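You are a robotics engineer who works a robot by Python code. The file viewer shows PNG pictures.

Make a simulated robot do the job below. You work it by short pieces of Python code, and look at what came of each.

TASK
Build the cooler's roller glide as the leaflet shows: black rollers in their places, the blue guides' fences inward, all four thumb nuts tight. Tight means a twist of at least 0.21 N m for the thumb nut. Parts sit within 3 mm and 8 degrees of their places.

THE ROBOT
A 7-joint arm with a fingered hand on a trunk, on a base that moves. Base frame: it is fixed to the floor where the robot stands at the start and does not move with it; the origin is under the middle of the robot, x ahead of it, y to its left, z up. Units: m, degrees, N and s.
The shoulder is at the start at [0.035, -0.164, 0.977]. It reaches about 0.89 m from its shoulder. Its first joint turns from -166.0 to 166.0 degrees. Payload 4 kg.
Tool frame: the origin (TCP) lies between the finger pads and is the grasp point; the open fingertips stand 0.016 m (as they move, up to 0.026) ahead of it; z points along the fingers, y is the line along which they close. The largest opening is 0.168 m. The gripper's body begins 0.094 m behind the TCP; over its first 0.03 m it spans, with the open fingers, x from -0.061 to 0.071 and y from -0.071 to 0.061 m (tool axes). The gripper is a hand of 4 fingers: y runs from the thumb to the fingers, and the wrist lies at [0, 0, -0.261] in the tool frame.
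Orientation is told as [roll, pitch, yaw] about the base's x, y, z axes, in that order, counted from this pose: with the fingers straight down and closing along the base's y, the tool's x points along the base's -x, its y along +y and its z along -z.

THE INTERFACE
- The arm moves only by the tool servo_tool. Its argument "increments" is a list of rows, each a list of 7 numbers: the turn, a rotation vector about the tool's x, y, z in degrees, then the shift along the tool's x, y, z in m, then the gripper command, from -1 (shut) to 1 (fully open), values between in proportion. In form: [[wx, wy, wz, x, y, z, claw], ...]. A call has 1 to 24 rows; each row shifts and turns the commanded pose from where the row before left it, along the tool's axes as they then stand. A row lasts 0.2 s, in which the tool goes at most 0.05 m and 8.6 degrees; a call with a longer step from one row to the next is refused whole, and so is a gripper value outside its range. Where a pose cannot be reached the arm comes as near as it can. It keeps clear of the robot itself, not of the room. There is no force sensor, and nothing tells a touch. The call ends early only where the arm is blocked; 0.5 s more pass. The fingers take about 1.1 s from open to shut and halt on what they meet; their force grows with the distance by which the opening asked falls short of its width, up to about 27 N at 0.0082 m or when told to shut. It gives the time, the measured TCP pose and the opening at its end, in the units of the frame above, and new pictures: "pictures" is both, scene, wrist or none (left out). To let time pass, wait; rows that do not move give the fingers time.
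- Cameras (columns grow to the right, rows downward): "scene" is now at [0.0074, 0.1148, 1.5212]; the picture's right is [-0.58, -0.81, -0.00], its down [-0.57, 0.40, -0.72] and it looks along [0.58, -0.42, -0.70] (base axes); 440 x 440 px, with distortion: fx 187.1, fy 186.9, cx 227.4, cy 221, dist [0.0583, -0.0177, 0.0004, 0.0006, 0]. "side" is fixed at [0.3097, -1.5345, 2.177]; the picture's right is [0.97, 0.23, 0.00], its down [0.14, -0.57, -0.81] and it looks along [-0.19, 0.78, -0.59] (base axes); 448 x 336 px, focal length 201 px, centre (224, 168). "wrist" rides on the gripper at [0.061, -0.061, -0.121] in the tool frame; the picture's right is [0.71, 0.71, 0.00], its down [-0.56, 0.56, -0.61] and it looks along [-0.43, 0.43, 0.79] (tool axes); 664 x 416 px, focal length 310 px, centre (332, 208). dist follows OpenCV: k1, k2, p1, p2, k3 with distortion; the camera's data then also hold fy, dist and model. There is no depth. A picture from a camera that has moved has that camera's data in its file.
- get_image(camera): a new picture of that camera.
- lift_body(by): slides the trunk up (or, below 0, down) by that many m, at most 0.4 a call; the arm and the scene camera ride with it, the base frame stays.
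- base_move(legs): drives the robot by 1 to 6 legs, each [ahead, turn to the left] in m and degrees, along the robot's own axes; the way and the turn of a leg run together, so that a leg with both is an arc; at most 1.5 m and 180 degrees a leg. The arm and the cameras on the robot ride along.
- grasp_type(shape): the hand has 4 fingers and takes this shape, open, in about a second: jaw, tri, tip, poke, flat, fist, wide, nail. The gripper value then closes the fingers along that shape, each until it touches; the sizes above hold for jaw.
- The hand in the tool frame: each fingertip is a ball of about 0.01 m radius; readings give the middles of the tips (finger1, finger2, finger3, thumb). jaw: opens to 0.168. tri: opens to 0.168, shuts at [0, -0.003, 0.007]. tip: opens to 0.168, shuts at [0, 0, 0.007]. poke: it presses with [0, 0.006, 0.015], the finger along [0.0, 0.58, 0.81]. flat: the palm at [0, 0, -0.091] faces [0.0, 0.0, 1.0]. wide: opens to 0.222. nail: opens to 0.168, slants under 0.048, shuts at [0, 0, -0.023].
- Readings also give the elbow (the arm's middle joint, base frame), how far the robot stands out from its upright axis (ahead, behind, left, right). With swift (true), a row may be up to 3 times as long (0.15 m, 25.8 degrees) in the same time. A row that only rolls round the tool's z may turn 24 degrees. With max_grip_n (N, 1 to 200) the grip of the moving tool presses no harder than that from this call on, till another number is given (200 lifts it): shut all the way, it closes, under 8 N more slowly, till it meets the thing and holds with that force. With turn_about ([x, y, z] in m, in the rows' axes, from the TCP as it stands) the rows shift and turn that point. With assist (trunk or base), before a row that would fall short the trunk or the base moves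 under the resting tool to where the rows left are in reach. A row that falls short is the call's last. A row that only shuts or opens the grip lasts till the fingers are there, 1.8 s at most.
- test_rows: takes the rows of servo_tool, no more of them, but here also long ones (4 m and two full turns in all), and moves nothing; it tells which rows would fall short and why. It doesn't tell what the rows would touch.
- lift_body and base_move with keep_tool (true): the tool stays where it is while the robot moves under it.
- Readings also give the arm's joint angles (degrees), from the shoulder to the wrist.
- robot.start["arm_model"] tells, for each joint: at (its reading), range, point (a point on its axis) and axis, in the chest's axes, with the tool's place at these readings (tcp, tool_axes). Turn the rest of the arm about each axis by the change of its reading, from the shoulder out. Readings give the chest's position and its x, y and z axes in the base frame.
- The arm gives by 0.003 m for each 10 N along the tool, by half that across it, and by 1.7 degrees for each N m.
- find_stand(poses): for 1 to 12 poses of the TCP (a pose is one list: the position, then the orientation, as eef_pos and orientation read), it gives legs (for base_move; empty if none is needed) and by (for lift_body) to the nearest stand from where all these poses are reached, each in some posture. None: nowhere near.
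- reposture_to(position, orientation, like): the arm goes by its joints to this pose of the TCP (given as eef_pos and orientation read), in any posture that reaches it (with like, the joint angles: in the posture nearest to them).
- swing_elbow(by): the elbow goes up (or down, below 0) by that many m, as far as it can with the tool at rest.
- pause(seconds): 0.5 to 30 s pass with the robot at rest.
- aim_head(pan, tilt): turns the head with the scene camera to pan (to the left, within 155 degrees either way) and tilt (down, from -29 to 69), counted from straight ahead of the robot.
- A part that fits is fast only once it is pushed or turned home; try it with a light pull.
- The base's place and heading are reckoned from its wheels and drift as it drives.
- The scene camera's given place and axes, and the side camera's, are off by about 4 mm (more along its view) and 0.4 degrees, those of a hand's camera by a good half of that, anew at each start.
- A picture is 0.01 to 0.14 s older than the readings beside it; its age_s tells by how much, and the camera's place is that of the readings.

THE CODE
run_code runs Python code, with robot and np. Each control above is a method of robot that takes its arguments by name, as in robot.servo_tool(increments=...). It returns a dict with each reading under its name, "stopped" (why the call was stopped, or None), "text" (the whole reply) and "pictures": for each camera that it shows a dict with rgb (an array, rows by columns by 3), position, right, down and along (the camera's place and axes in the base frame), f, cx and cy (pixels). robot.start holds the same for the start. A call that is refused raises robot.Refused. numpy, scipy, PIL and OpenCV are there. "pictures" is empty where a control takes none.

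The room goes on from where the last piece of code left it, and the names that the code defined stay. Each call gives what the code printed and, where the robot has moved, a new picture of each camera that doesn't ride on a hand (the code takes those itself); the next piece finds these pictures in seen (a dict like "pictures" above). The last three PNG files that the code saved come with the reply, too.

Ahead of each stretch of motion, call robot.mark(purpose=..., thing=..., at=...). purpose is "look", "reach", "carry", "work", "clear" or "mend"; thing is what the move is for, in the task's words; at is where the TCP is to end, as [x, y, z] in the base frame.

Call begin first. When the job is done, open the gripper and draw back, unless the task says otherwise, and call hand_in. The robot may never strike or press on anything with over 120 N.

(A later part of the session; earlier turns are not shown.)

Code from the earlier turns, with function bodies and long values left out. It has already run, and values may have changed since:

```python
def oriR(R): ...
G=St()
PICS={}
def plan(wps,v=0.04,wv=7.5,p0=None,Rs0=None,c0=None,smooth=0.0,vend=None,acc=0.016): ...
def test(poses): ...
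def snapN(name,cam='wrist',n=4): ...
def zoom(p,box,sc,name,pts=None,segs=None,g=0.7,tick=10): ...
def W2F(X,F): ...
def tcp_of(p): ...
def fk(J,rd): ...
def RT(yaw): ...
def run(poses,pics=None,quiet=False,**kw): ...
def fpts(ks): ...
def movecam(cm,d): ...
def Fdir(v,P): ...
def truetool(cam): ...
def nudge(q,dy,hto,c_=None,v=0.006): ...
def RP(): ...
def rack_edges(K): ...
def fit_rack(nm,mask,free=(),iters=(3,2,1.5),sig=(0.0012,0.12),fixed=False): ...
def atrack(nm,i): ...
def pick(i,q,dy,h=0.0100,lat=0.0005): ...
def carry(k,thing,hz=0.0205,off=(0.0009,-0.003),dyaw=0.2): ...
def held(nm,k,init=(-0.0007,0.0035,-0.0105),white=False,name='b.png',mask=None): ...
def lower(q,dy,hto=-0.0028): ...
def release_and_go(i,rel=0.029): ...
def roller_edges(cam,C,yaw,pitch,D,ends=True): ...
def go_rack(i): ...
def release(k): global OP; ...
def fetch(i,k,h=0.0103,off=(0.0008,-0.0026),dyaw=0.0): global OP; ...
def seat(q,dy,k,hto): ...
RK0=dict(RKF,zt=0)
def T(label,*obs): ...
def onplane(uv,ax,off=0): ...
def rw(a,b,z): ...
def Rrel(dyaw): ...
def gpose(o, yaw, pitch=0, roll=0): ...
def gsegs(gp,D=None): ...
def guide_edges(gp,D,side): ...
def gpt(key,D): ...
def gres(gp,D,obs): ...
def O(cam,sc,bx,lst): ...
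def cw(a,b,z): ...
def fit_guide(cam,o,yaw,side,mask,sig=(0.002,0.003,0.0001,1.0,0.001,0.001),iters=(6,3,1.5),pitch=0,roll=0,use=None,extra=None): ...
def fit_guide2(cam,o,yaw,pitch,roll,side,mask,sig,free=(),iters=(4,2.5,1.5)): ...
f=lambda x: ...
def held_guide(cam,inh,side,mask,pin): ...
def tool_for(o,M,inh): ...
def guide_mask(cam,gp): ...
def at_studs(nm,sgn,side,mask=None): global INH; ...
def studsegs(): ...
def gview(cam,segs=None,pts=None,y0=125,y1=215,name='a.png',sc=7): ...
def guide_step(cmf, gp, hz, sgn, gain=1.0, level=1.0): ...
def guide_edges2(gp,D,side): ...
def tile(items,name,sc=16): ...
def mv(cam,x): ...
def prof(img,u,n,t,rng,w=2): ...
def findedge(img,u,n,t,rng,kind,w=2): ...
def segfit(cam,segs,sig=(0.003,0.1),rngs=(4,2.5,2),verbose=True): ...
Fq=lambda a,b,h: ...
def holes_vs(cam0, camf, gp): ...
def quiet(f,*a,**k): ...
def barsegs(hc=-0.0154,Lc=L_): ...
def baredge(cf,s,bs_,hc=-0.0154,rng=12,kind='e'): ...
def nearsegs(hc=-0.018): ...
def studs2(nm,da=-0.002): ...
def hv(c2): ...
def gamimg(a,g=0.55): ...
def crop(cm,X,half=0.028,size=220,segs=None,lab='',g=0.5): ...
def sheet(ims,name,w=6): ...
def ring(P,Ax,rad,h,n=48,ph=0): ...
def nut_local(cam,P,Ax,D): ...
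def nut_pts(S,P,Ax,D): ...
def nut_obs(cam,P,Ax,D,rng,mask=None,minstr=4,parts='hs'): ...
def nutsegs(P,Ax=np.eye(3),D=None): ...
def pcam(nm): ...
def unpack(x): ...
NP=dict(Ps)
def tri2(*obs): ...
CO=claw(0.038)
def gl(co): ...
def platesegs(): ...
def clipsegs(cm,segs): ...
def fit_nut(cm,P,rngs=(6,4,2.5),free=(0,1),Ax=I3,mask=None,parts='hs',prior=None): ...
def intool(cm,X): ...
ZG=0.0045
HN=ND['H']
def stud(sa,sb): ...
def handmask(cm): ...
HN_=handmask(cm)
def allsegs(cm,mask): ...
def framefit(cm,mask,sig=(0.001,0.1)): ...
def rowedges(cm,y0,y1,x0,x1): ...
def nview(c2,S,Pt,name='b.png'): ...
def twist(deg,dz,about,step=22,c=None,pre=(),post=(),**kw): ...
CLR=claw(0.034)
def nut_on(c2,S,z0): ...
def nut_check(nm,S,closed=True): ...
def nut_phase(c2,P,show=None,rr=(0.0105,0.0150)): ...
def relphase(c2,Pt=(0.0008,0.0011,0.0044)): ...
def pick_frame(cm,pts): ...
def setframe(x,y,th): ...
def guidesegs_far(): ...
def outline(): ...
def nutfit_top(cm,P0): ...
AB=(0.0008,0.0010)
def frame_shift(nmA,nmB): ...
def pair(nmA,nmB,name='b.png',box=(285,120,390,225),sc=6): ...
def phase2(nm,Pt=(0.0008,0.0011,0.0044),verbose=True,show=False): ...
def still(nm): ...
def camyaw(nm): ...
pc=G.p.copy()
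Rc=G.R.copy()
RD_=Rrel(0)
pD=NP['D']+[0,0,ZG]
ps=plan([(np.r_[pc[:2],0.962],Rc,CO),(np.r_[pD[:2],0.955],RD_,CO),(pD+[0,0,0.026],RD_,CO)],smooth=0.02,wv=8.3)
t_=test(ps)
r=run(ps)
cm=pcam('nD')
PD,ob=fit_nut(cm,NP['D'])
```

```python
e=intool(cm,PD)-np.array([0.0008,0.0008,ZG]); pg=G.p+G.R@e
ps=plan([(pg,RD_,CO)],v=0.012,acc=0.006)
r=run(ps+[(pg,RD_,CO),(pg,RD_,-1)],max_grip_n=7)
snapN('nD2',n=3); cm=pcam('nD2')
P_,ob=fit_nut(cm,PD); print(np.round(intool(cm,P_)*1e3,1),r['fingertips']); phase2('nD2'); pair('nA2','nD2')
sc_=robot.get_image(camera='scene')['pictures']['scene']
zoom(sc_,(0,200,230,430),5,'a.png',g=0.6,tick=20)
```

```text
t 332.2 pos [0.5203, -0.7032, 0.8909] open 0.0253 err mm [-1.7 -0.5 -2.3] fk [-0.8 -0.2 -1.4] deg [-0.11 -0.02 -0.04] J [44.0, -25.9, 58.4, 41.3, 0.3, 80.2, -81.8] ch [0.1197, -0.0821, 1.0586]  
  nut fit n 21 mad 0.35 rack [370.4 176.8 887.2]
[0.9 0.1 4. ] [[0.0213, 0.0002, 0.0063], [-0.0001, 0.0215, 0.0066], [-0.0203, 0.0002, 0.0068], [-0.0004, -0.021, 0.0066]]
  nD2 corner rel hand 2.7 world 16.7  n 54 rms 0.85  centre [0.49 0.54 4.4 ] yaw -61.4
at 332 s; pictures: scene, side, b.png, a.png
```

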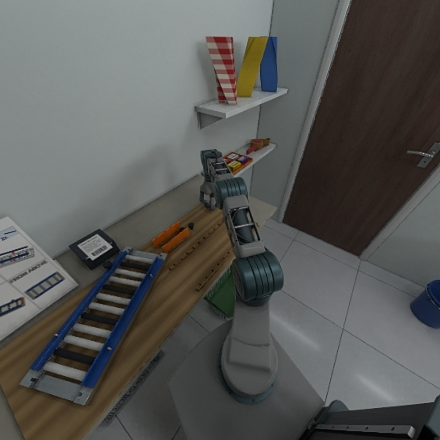

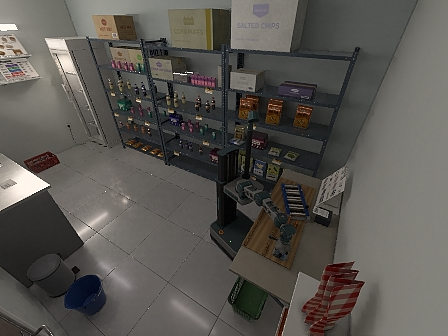

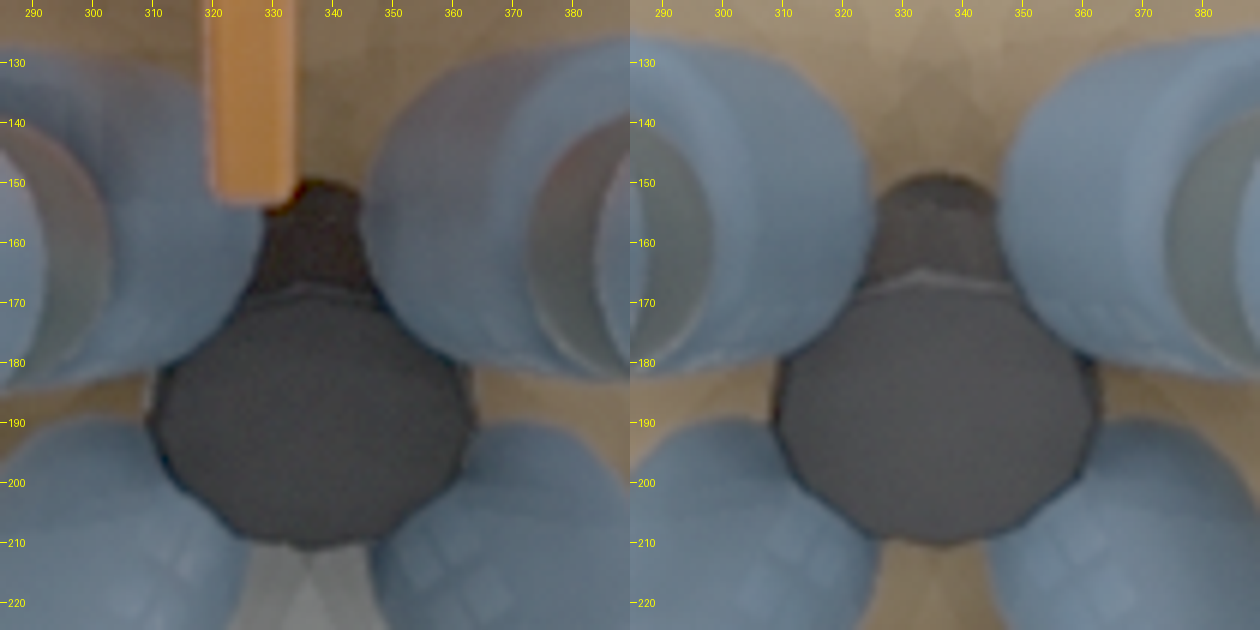

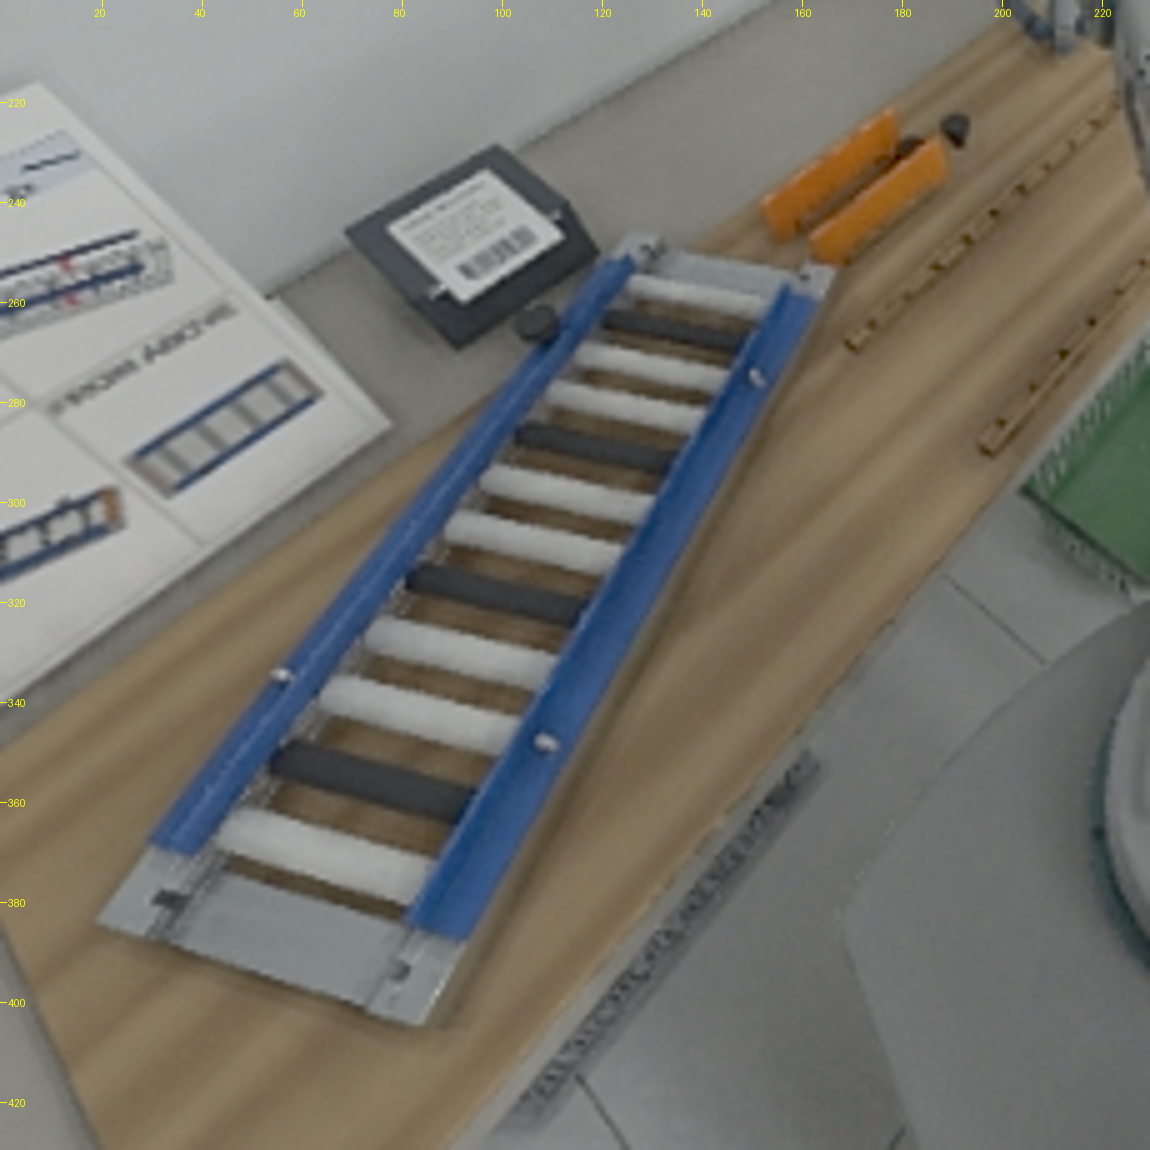

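```python
S2=stud(-1,1); Rs=RT(103); pS=S2+[0,0,HN+ZG+0.016]
pc=G.p.copy(); Rm_=RT(20)
ps=plan([(pc+[0,0,0.012],RD_,-1),(np.r_[pc[:2],0.958],RD_,-1),(np.r_[(pc[:2]+pS[:2])/2,0.972],Rm_,-1),(pS+[0,0,0.008],Rs,-1),(pS,Rs,-1)],smooth=0.02,acc=0.014,v=0.04,wv=8.3)
for p,R,c_ in ps[::2]: print(np.round(np.ravel(W2F(p,RK0))*1e3),np.round(oriR(R),1),round(c_,2))
t_=test(ps); assert 'every row' in t_['text']
robot.mark(purpose='carry',thing='thumb nut',at=[float(v) for v in pS-[0,0,0.025]])
r=run(ps)
snapN('t1',n=4); cm=pcam('t1'); print(r['fingertips'],r["joints allow a turn about the tool's z of"])
c2,Xs=framefit(cm,HN_,sig=(0.003,0.5)); print('stud in tool',intool(c2,S2)*1e3); phase2('t1')
zoom(c2,(0,0,664,416),2,'a.png',pts=Xs,segs=clipsegs(c2,outline()),g=0.6,tick=50); nview(c2,S2,[0.0007,0.0004,0.0042])
```

```text
[371. 178. 907.] [  0.    0.  -61.4] -1.0
[357. 178. 959.] [  0.    0.  -58.4] -1.0
[285. 175. 961.] [  0.    0.  -42.1] -1.0
[212. 172. 964.] [  0.    0.  -25.8] -1.0
[139. 169. 967.] [ 0.   0.  -9.5] -1.0
[ 66. 166. 970.] [0.  0.  6.8] -1.0
[ -7. 163. 972.] [ 0.   0.  23.1] -1.0
[-78. 160. 969.] [ 0.   0.  39.4] -1.0
[-149.  157.  967.] [ 0.   0.  55.7] -1.0
[-221.  154.  965.] [ 0.  0. 72.] -1.0
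[-292.  151.  963.] [ 0.   0.  88.3] -1.0
[-352.  148.  961.] [  0.    0.  101.8] -1.0
every row is in reach
fingertips at the last pose, as now bent (base frame): [[0.704, -0.018, 0.945], [0.679, -0.002, 0.945], [0.695, 0.022, 0.944], [0.72, 0.007, 0.945]]
t 337.4 pos [0.6994, 0.0052, 0.9503] open 0.0246 err mm [ 1.5  1.7 -2.4] fk [-0.3  1.6 -3.2] deg [-0.25  0.12 -0.17] J [8.6, -73.5, 36.8, 67.0, 0.6, 76.4, -163.3] ch [0.1188, -0.0821, 1.0554]  
[[0.0213, 0.0002, 0.0063], [0.0, 0.0191, 0.0059], [-0.0197, -0.0004, 0.006], [-0.0004, -0.021, 0.0066]] [340.0, -10.0]
Traceback (most recent call last):
  File "code121", line 23, in framefit
    c2,Xs,U=segfit(cm,allsegs(cm,mask),sig=sig,rngs=(3.5,2.5,2),verbose=False)
            ~~~~~~^^^^^^^^^^^^^^^^^^^^^^^^^^^^^^^^^^^^^^^^^^^^^^^^^^^^^^^^^^^^
  File "code94", line 40, in segfit
    x=least_squares(res,x,loss='soft_l1',x_scale=1e-3).x
      ~~~~~~~~~~~~~^^^^^^^^^^^^^^^^^^^^^^^^^^^^^^^^^^^
  File "code94", line 39, in res
    def res(x): return np.r_[((proj(mv(cam,x),Xs)-U)*N).sum(1)*Wt/0.5,x[:3]/sig[0],x[3:]/np.radians(sig[1])]
                               ~~~~^^^^^^^^^^^^^^
  File "code2", line 19, in proj
    uv=cv2.projectPoints(c,np.zeros(3),np.zeros(3),K,d)[0].reshape(-1,2)
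       ^^^^^^^^^^^^^^^^^^^^^^^^^^^^^^^^^^^^^^^^^^^^^^^^^^^^^^^^^^^
AttributeError: 'NoneType' object has no attribute 'reshape'
at 337 s; pictures: scene, side
```

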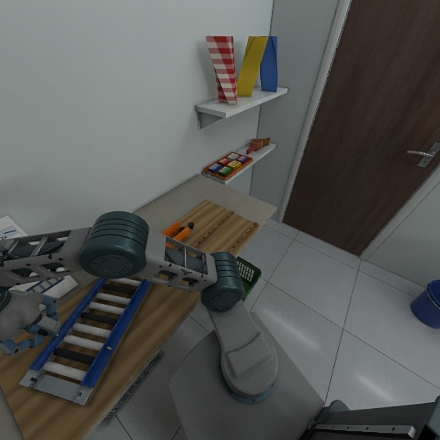

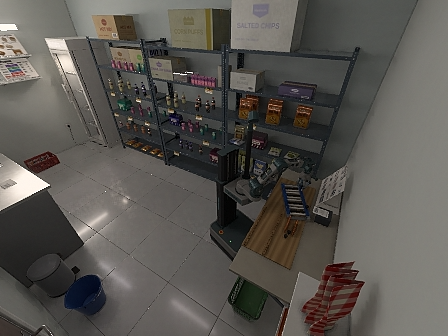

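```python
zoom(cm,(0,0,664,416),2,'a.png',segs=clipsegs(cm,outline()),g=0.6,tick=50); nview(cm,S2,[0.0007,0.0004,0.0042]); print('stud in tool',intool(cm,S2)*1e3); phase2('t1')
```

```text
stud in tool [ 1.4356  0.2954 46.6657]
  t1 corner rel hand 2.5 world 1.1  n 49 rms 1.17  centre [0.2  0.54 4.4 ] yaw 102.8
at 337 s; pictures: a.png, b.png
```

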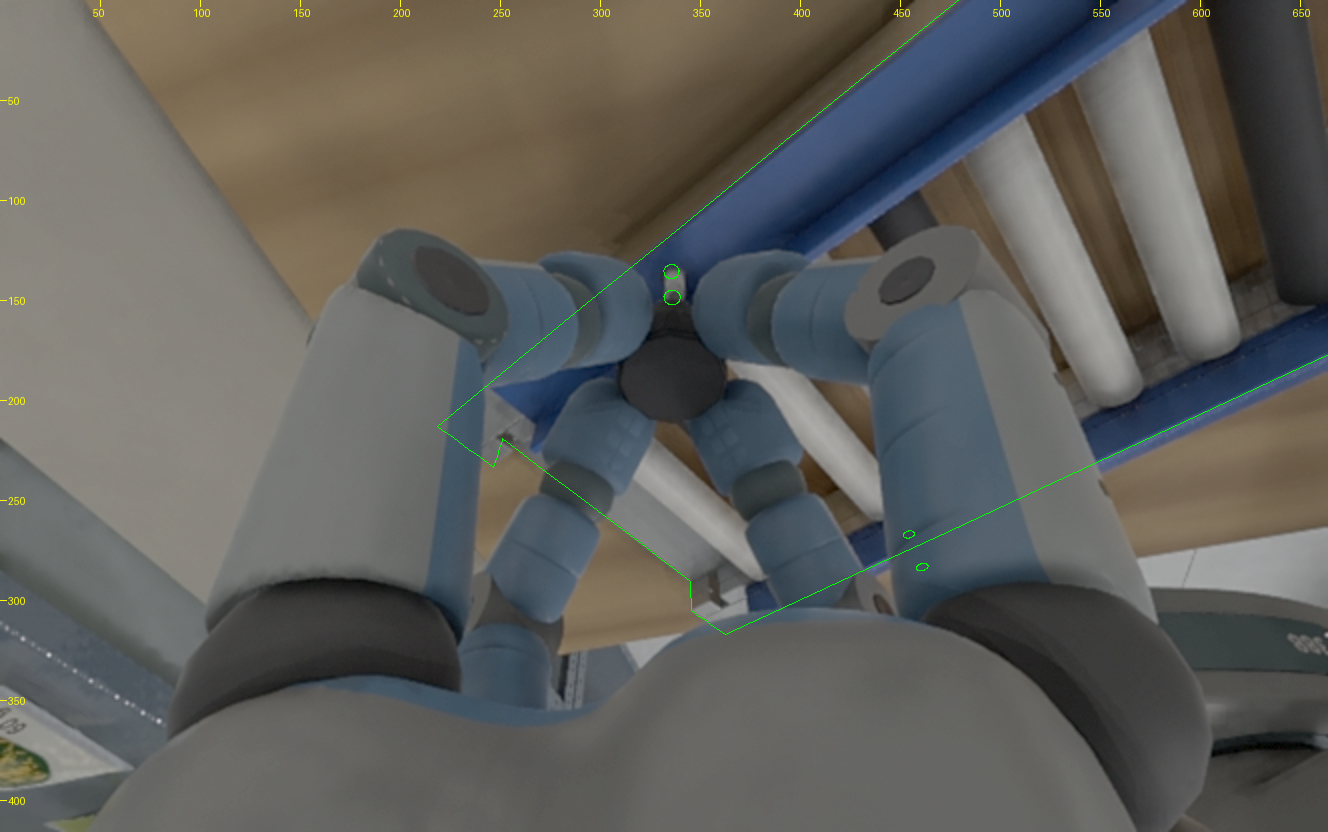

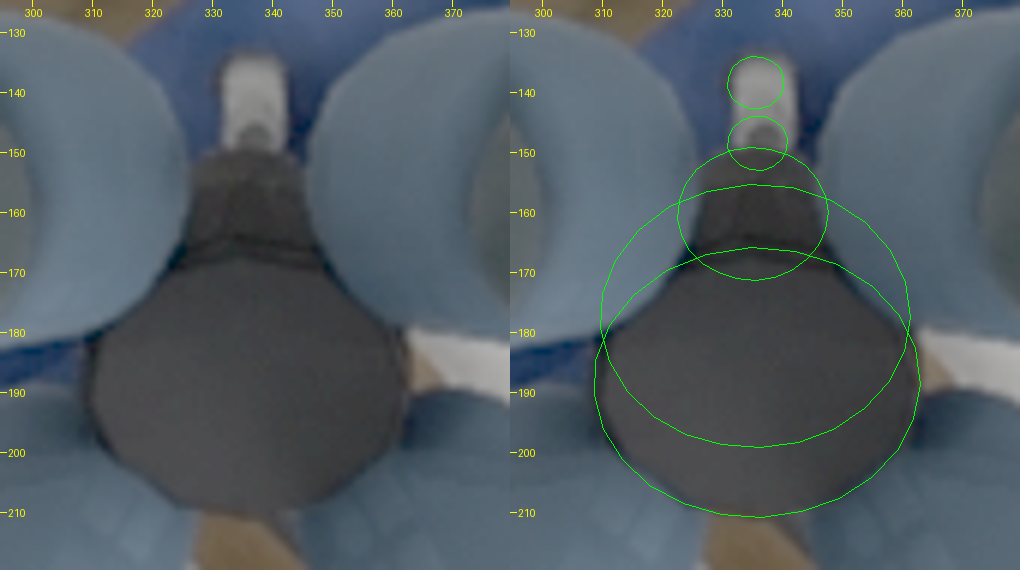

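```python
pc=G.p+G.R@np.array([0.0010,0.0004,0]); Rc=G.R.copy()
r=run([(pc-[0,0,z],Rc,-1) for z in (0.003,0.008,0.011,0.0135,0.016,0.0185)])
snapN('t2',n=3); cm=pcam('t2'); print(r['fingertips'],'stud in tool',intool(cm,S2)*1e3); phase2('t2'); pair('t1','t2')
```

```text
t 338.8 pos [0.6988, 0.0016, 0.9354] open 0.0245 err mm [ 1.1 -0.8  1.2] fk [ 0.8 -0.8  0.7] deg [-0.05 -0.16 -0.28] J [9.7, -74.3, 37.7, 68.5, 0.4, 73.7, -163.3] ch [0.1185, -0.0828, 1.0554]  
[[0.0213, 0.0002, 0.0063], [0.0, 0.0191, 0.0059], [-0.0197, -0.0004, 0.006], [-0.0004, -0.021, 0.0066]] stud in tool [-1.8365  0.6392 31.8979]
  t2 corner rel hand 5.2 world 3.4  n 48 rms 0.99  centre [0.07 0.74 4.4 ] yaw 102.7
at 339 s; pictures: scene, side, b.png
```

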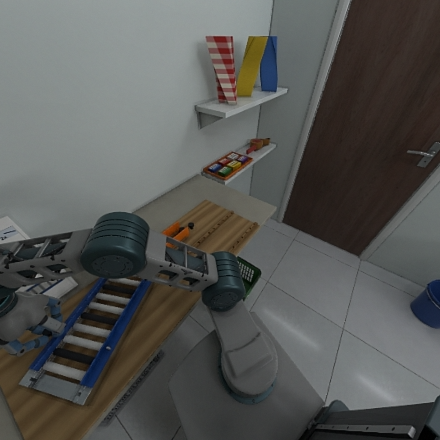

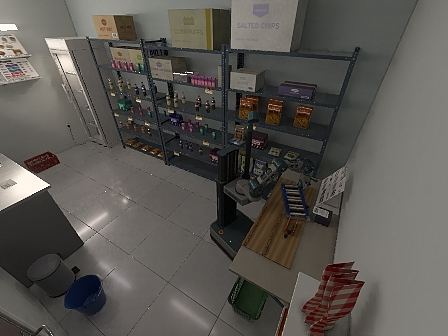

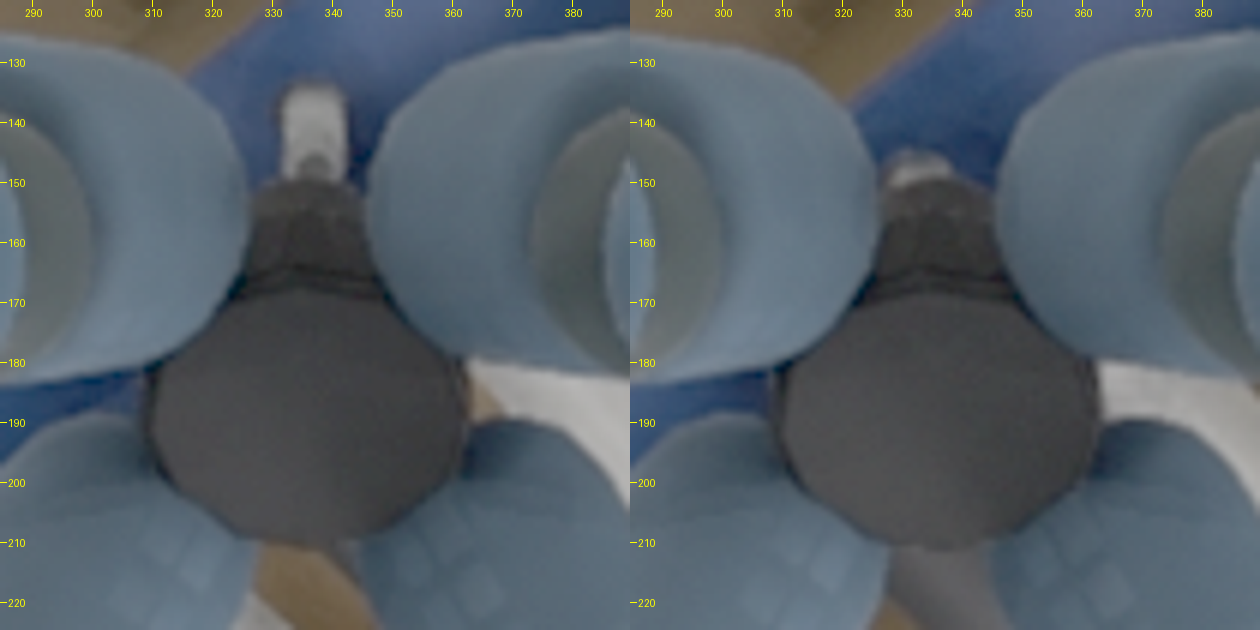

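```python
pc=G.p.copy(); pn=pc+G.R@np.array([-0.0010,-0.0017,0])
r=run([(pc+[0,0,0.0018],Rc,-1),(pn+[0,0,0.0018],Rc,-1),(pn+[0,0,0.0010],Rc,-1)])
snapN('t3',n=3); cm=pcam('t3'); print(r['fingertips'],'stud in tool',intool(cm,S2)*1e3); phase2('t3'); pair('t2','t3')
```

```text
t 340.0 pos [0.6999, 0.0032, 0.933] open 0.0245 err mm [ 0.7 -0.6 -2.2] fk [ 0.5 -0.1 -2.2] deg [-0.11 -0.05 -0.27] J [9.3, -74.0, 38.0, 68.3, 0.4, 73.7, -163.2] ch [0.1189, -0.0826, 1.0552]  
[[0.0213, 0.0002, 0.0063], [0.0, 0.0191, 0.0059], [-0.0197, -0.0004, 0.006], [-0.0004, -0.021, 0.0066]] stud in tool [-0.1783  1.5219 30.0179]
  t3 corner rel hand 3.2 world 1.6  n 51 rms 1.09  centre [0.13 0.6  4.4 ] yaw 102.7
at 340 s; pictures: scene, side, b.png
```

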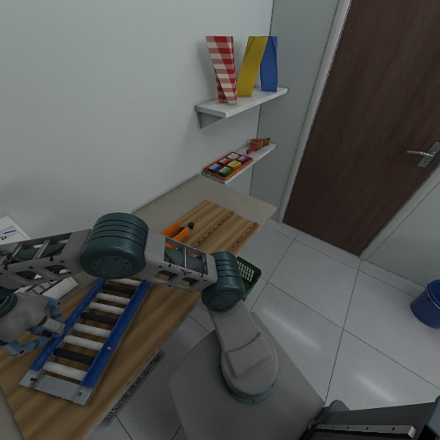

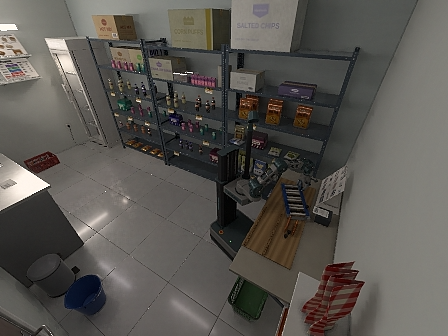

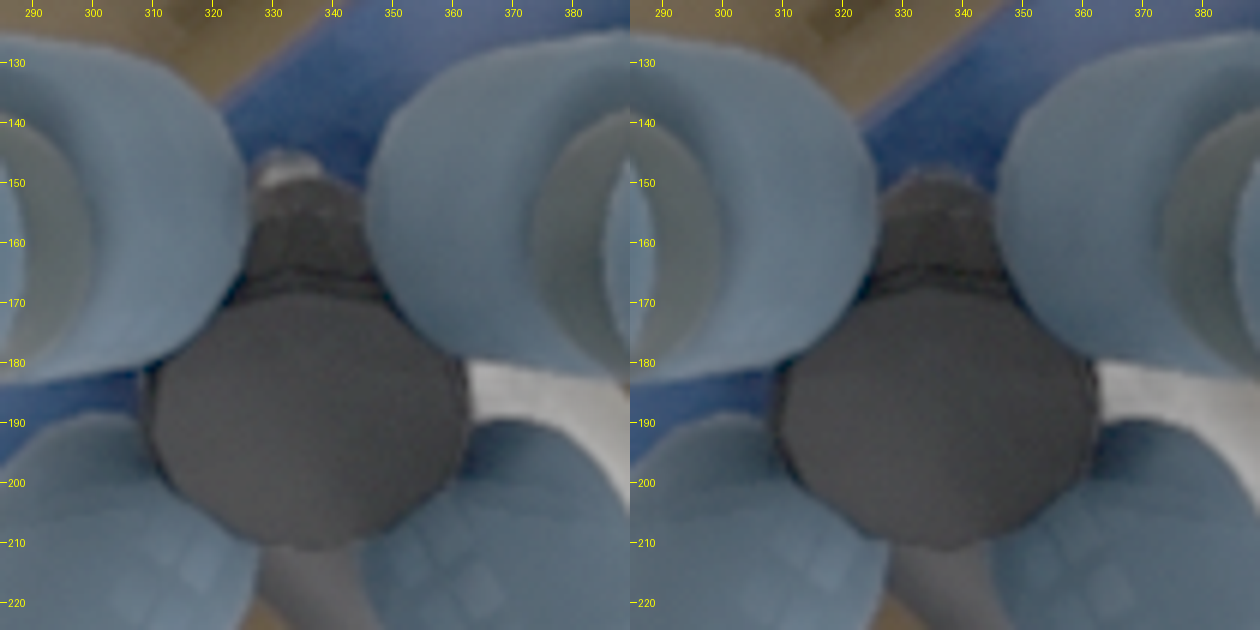

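```python
def zact(r=None):
    r=r or G.last; return 0.5*(r['eef_pos'][2]+fk(r['joint angles'],r)[0][2])
def lat(r=None):
    r=r or G.last; return np.hypot(*(0.5*(np.array(r['eef_pos'])+fk(r['joint angles'],r)[0])-G.p)[:2])
AB=(0.0005,0.0006)
robot.mark(purpose='work',thing='thumb nut',at=[float(v) for v in np.r_[G.p[:2],0.9225]])
dn=zact()-0.9275+0.0016
r=twist(328,0.0008,AB,step=24,pre=[[0,0,0,0,0,dn*f,-1] for f in (0.4,0.4,0.2)])
snapN('t4',n=3); print(r['fingertips'],zact(),lat()); phase2('t4'); pair('t3','t4'); still('t4')
```

```text
t 344.1 pos [0.6989, 0.0021, 0.9255] open 0.0252 err mm [ 0.1 -1.8 -1.8] fk [ 1.1 -0.2 -1.7] deg [-0.16  0.13 -0.38] J [4.0, -68.0, 35.0, 75.5, 0.2, 69.7, 164.4] ch [0.1194, -0.082, 1.0587]  
[[0.0213, 0.0002, 0.0063], [-0.0009, 0.0197, 0.007], [-0.0197, -0.0004, 0.006], [-0.0004, -0.021, 0.0066]] 0.9255536861877479 0.0011961207502639586
  t4 corner rel hand 4.6 world 4.9  n 32 rms 0.76  centre [0.22 0.73 4.4 ] yaw 134.6
at 344 s; pictures: scene, side, b.png, a.png
```

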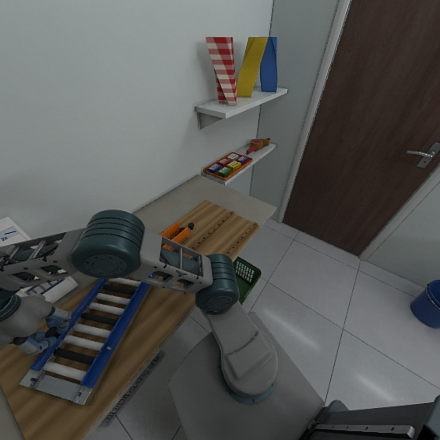

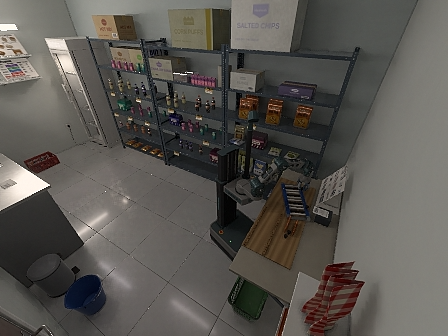

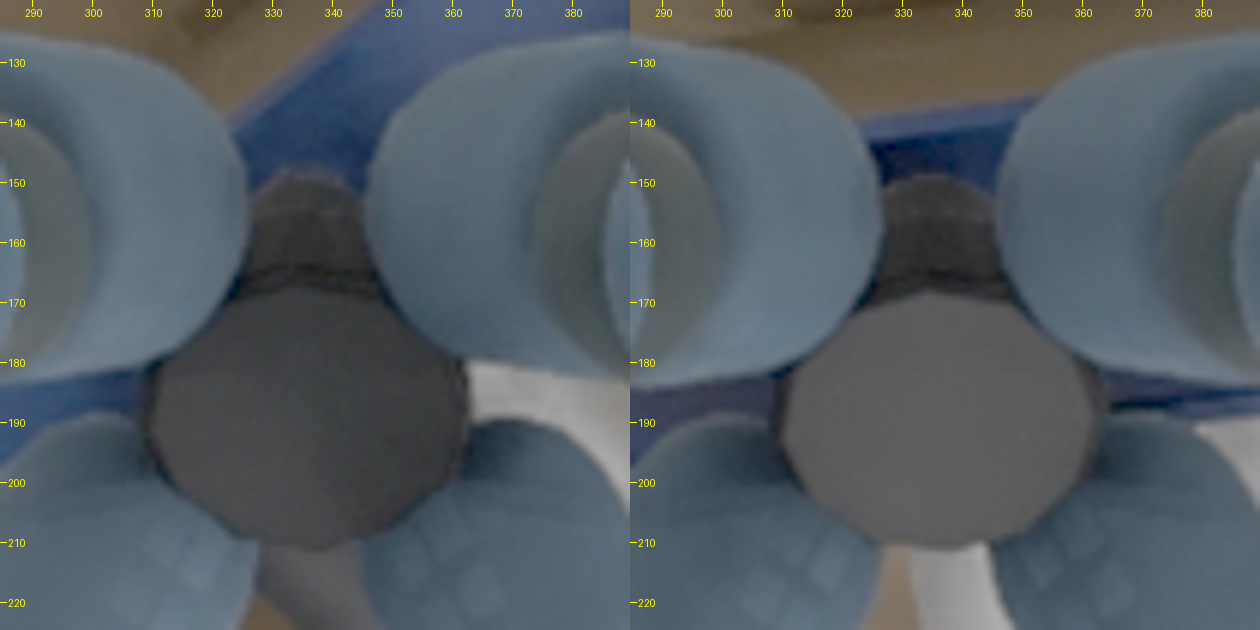

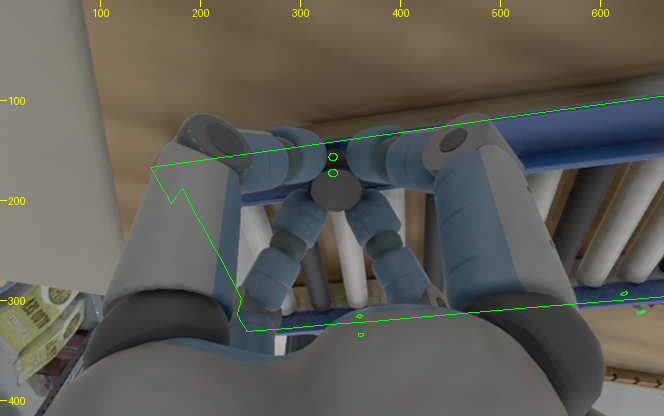

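```python
def windback(deg,rise=0.004):
    return twist(-deg,0.0,AB,step=24,c=CLR,pre=[[0,0,0,0,0,-rise,CLR]])
def find_head(nm,ztop):
    snapN(nm,n=3); cm=pcam(nm); tp,tR=truetool(cm); zt_=tp[2]-ztop
    ph,wd,P=phase2(nm,(0.0007,0.0008,zt_)); return intool(cm,P),ph,wd
def stroke(nm,e,zgoal,deg,dz,grip=8):
    d=np.array([e[0]-0.0007,e[1]-0.0008]); assert np.hypot(*d)<0.004, d
    if np.hypot(*d)<0.0007: d=d*0
    dn=zact()-zgoal
    r=twist(deg,dz,AB,step=24,c=-1,pre=[[0,0,0,d[0],d[1],dn*0.6,CLR],[0,0,0,0,0,dn*0.4,CLR],[0,0,0,0,0,0,-1]],max_grip_n=grip)
    snapN(nm,n=3); ph,wd,P=phase2(nm); print('  z',round(zact(),4),'lat',round(lat()*1e3,1),r['fingertips']); assert lat()<0.0035
    return ph,wd
ztop=0.9255-0.0042
r=windback(328); e,h0,w0=find_head('t5',ztop)
h1_,w1_=stroke('t6',e,0.9258,328,0.0006); ztop-=0.0009
pair('t5','t6'); still('t6')
```

```text
t 347.9 pos [0.7006, 0.0019, 0.9294] open 0.0334 err mm [ 1.4 -1.9 -1.9] fk [ 0.8 -1.3 -1.2] deg [ 0.1  -0.06  0.1 ] J [10.6, -75.1, 39.0, 67.8, -0.2, 73.1, -163.2] ch [0.119, -0.0826, 1.0581]  
  t5 corner rel hand 6.2 world 4.6  n 30 rms 0.84  centre [-1.13  2.18  8.54] yaw 103.1
t 352.3 pos [0.698, 0.0046, 0.924] open 0.0227 err mm [ 1.  -0.8 -2.7] fk [ 1.2 -2.1 -3. ] deg [-0.14  0.07 -0.58] J [4.0, -68.2, 34.6, 75.9, 0.3, 69.6, 164.7] ch [0.1192, -0.0831, 1.056]  
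  t6 corner rel hand 7.0 world 7.1  n 31 rms 0.90  centre [0.46 1.77 4.4 ] yaw 134.4
  z 0.9239 lat 1.8 [[0.0225, -0.0001, 0.0053], [0.0004, 0.0207, 0.0067], [-0.0202, 0.0002, 0.0058], [-0.0007, -0.0197, 0.0067]]
at 352 s; pictures: scene, side, b.png, a.png
```

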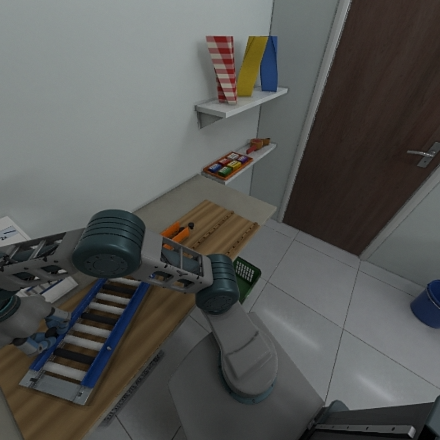

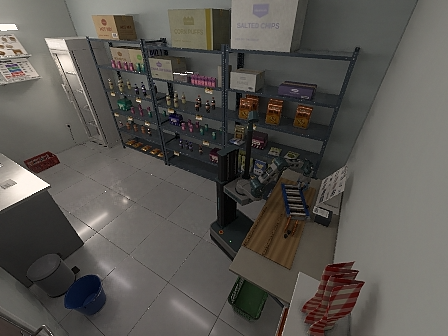

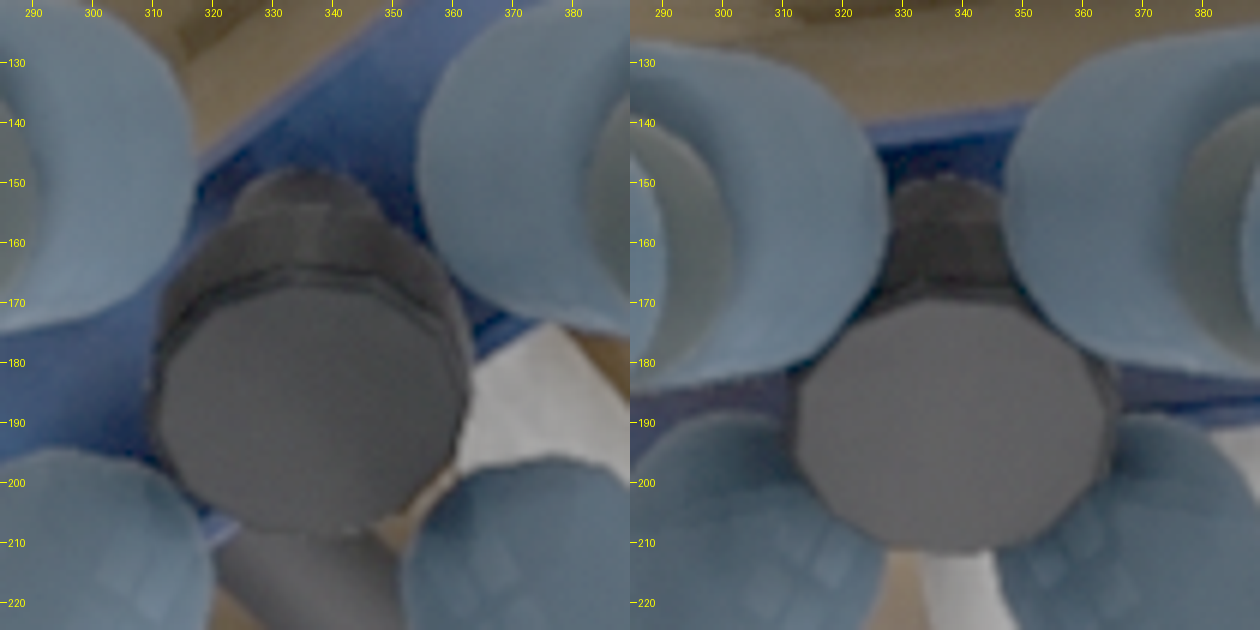

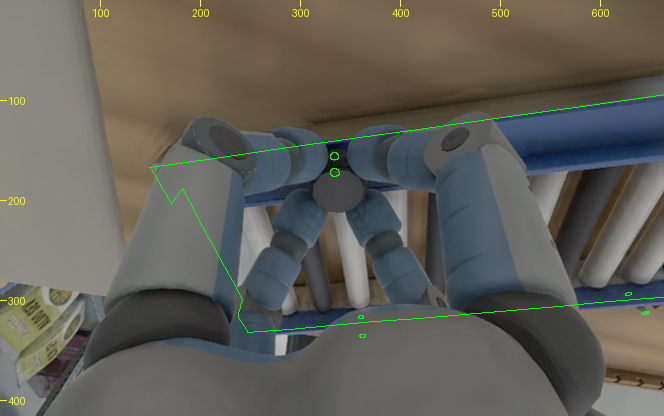

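```python
def stroke(nm,e,zcmd,deg,dz=0.0,grip=8):
    d=np.array([e[0]-0.0007,e[1]-0.0008]); assert np.hypot(*d)<0.004, d
    if np.hypot(*d)<0.0008: d=d*0
    d=d*0.7; dn=G.p[2]-zcmd
    r=twist(deg,dz,AB,step=24,c=-1,pre=[[0,0,0,d[0],d[1],dn*0.6,CLR],[0,0,0,0,0,dn*0.4,CLR],[0,0,0,0,0,0,-1]],max_grip_n=grip)
    snapN(nm,n=3); ph,wd,P=phase2(nm); print('  z',round(zact(),4),'lat',round(lat()*1e3,1),r['fingertips']); assert lat()<0.004
    return ph,wd
def lag(h0,h1): return (h1-h0+15)%30-15
ztop=0.9200
for i in (3,4):
    r=windback(328); e,h0,w0=find_head('t%da'%i,ztop)
    h1_,w1_=stroke('t%db'%i,e,0.9269,328); ztop-=0.0009; print('  LAG',round(lag(h0,h1_),1))
    if abs(lag(h0,h1_))>7 or zact()<0.9232: break
pair('t%da'%i,'t%db'%i); still('t%db'%i)
```

```text
t 356.0 pos [0.7, 0.0049, 0.929] open 0.0341 err mm [ 2.6 -0.4 -1.7] fk [ 2.8  0.1 -0.9] deg [ 0.14 -0.24 -0.09] J [11.0, -75.9, 39.1, 67.7, 0.0, 72.9, -162.8] ch [0.1205, -0.0819, 1.0583]  
  t3a corner rel hand 12.5 world 10.6  n 23 rms 0.73  centre [0.77 1.75 9.42] yaw 102.9
t 360.8 pos [0.6986, 0.0034, 0.9245] open 0.0251 err mm [ 2.2 -1.8 -2.4] fk [ 2.3 -1.2 -2.2] deg [ 0.02 -0.08 -0.49] J [3.7, -67.8, 34.3, 76.8, 0.1, 68.8, 164.7] ch [0.1198, -0.0825, 1.0589]  
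  t3b corner rel hand 17.2 world 17.3  n 33 rms 0.81  centre [1.   0.46 4.4 ] yaw 134.6
  z 0.9246 lat 2.7 [[0.021, 0.0, 0.0068], [-0.0003, 0.0194, 0.0061], [-0.0195, 0.0007, 0.0069], [-0.0001, -0.0213, 0.0063]]
  LAG 4.7
t 364.5 pos [0.6989, 0.0055, 0.9282] open 0.0346 err mm [ 2.1  0.4 -2.7] fk [ 1.  -0.3 -0.5] deg [-0.07 -0.12  0.03] J [11.6, -76.6, 39.6, 67.2, 0.4, 73.1, -163.2] ch [0.1187, -0.0814, 1.0606]  
  t4a corner rel hand 15.4 world 14.0  n 29 rms 0.45  centre [ 0.66  0.86 10.49] yaw 103.1
t 369.7 pos [0.6976, 0.0034, 0.9256] open 0.0252 err mm [ 1.2 -1.8 -1.3] fk [ 1.5 -2.2 -2.8] deg [ 0.09  0.2  -0.22] J [3.6, -67.4, 34.0, 76.4, -0.5, 69.7, 164.7] ch [0.1194, -0.0827, 1.054]  
  t4b corner rel hand 27.2 world 27.4  n 38 rms 1.03  centre [ 1.51 -0.54  4.39] yaw 134.8
  z 0.9249 lat 2.4 [[0.0217, -0.0003, 0.0063], [0.0002, 0.02, 0.0051], [-0.02, 0.0003, 0.0063], [-0.0005, -0.0213, 0.0059]]
  LAG 11.8
at 370 s; pictures: scene, side, b.png, a.png
```

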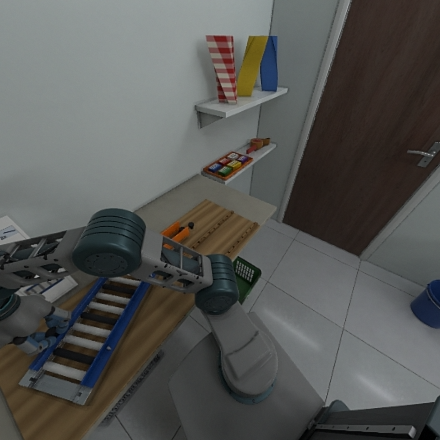

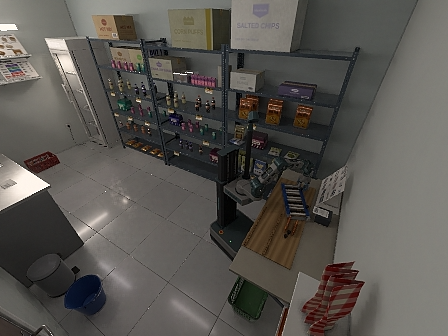

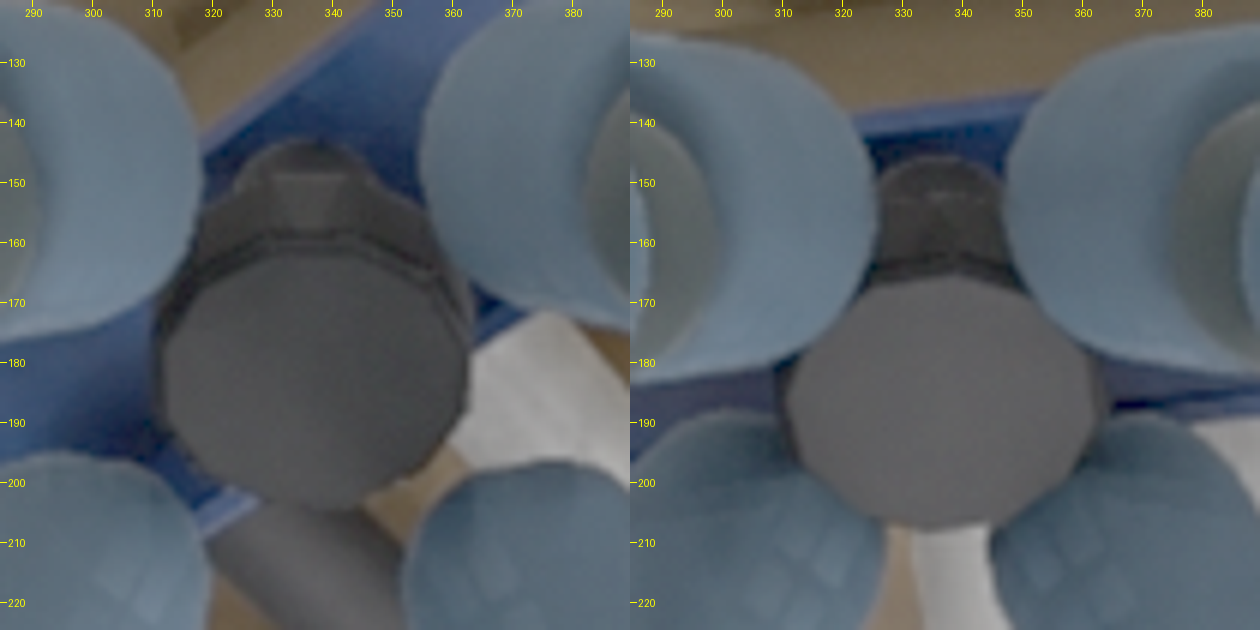

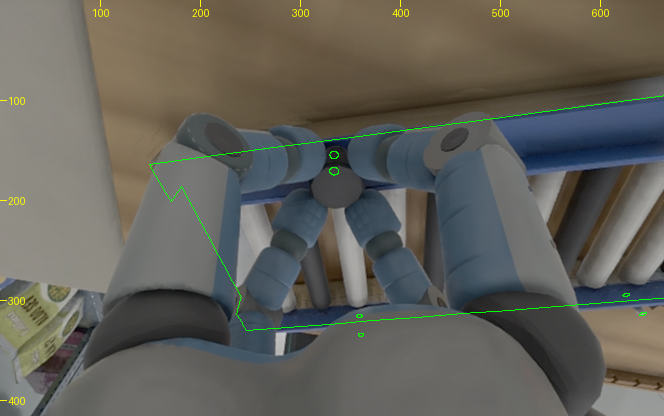

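```python
i=5
r=windback(328); e,h0,w0=find_head('t%da'%i,ztop)
h1_,w1_=stroke('t%db'%i,e,0.9263,328); ztop-=0.0009; print('  LAG',round(lag(h0,h1_),1))
pair('t%da'%i,'t%db'%i); still('t%db'%i)
```

```text
t 373.5 pos [0.6973, 0.0046, 0.9303] open 0.0358 err mm [ 0.5 -0.5 -0.6] fk [ 0.1 -1.8 -1.4] deg [ 0.08  0.18 -0.11] J [11.5, -76.3, 39.6, 66.4, -0.6, 74.1, -162.3] ch [0.1182, -0.0838, 1.0556]  
  t5a corner rel hand 29.3 world 27.7  n 28 rms 1.12  centre [ 0.5   0.83 11.83] yaw 102.8
t 378.0 pos [0.6974, 0.0048, 0.9254] open 0.0269 err mm [ 1.  -0.4 -0.9] fk [ 1.4 -0.2  0.2] deg [-0.09  0.07  0.02] J [5.0, -69.3, 35.3, 74.8, 0.1, 70.0, 164.4] ch [0.1188, -0.0819, 1.0587]  
  t5b corner rel hand 6.2 world 6.9  n 40 rms 1.05  centre [ 3.12 -0.69  4.4 ] yaw 135.1
  z 0.926 lat 1.3 [[0.0224, 0.0002, 0.0055], [-0.0008, 0.0202, 0.0053], [-0.0193, 0.0003, 0.0054], [-0.0006, -0.0201, 0.0048]]
  LAG 6.9
at 378 s; pictures: scene, side, b.png, a.png
```

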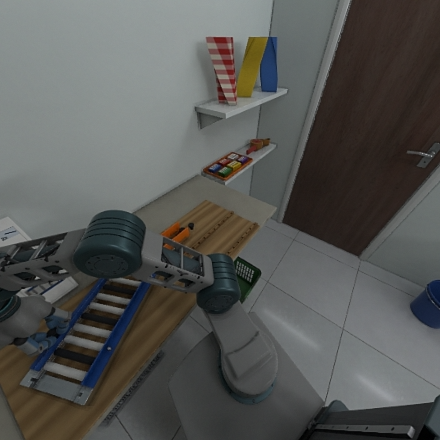

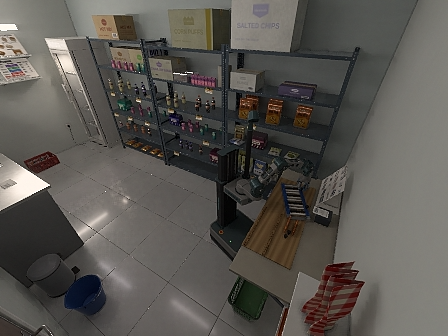

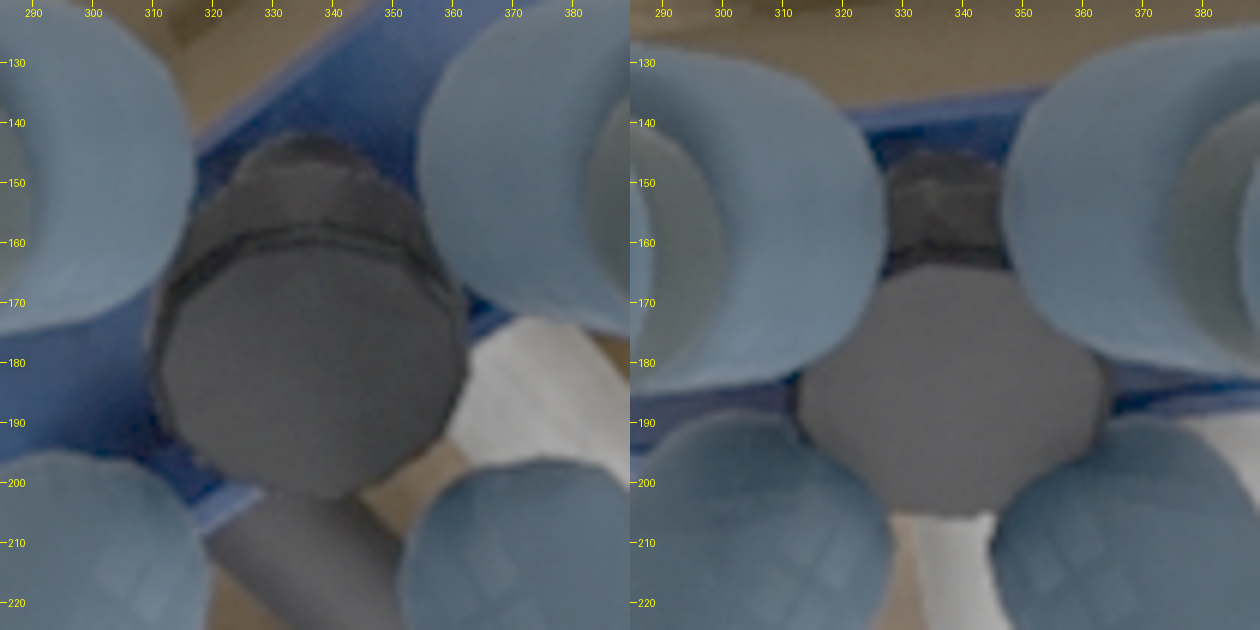

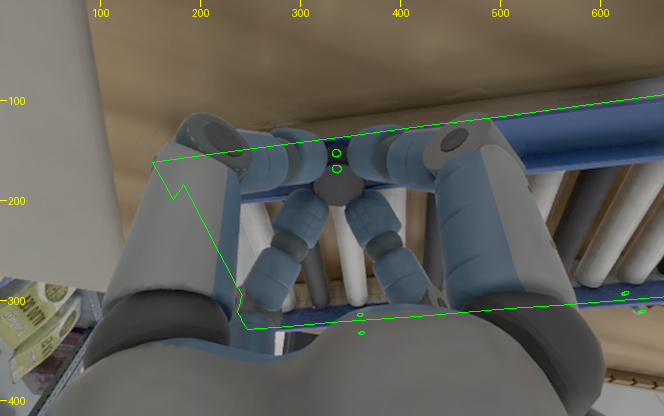

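```python
i=6
r=windback(328); e,h0,w0=find_head('t%da'%i,ztop)
h1_,w1_=stroke('t%db'%i,e,0.9252,315); print('  LAG',round(lag(h0,h1_),1))
pair('t%da'%i,'t%db'%i); still('t%db'%i)
```

```text
t 381.8 pos [0.6977, 0.0035, 0.9306] open 0.0347 err mm [ 0.9 -1.6  0.3] fk [ 1.3 -0.2 -0.3] deg [-0.08  0.09 -0.19] J [11.7, -76.7, 39.9, 66.4, 0.1, 73.8, -162.7] ch [0.1191, -0.082, 1.0587]  
  t6a corner rel hand 12.9 world 11.4  n 34 rms 0.86  centre [ 0.28  1.12 12.73] yaw 102.8
t 386.3 pos [0.698, 0.0047, 0.9252] open 0.0237 err mm [ 1.8 -0.5 -0. ] fk [ 2.  -2.4 -0.2] deg [-0.25 -0.12  0.15] J [3.5, -67.8, 33.9, 76.7, 0.8, 69.4, 150.6] ch [0.1198, -0.0831, 1.0555]  
  t6b corner rel hand 19.0 world 3.0  n 49 rms 0.80  centre [1.63 0.55 4.4 ] yaw 148.2
  z 0.9251 lat 2.4 [[0.0199, 0.0002, 0.0062], [0.0, 0.0202, 0.0061], [-0.0196, 0.0008, 0.0052], [0.0001, -0.0192, 0.0059]]
  LAG 6.1
at 386 s; pictures: scene, side, b.png, a.png
```

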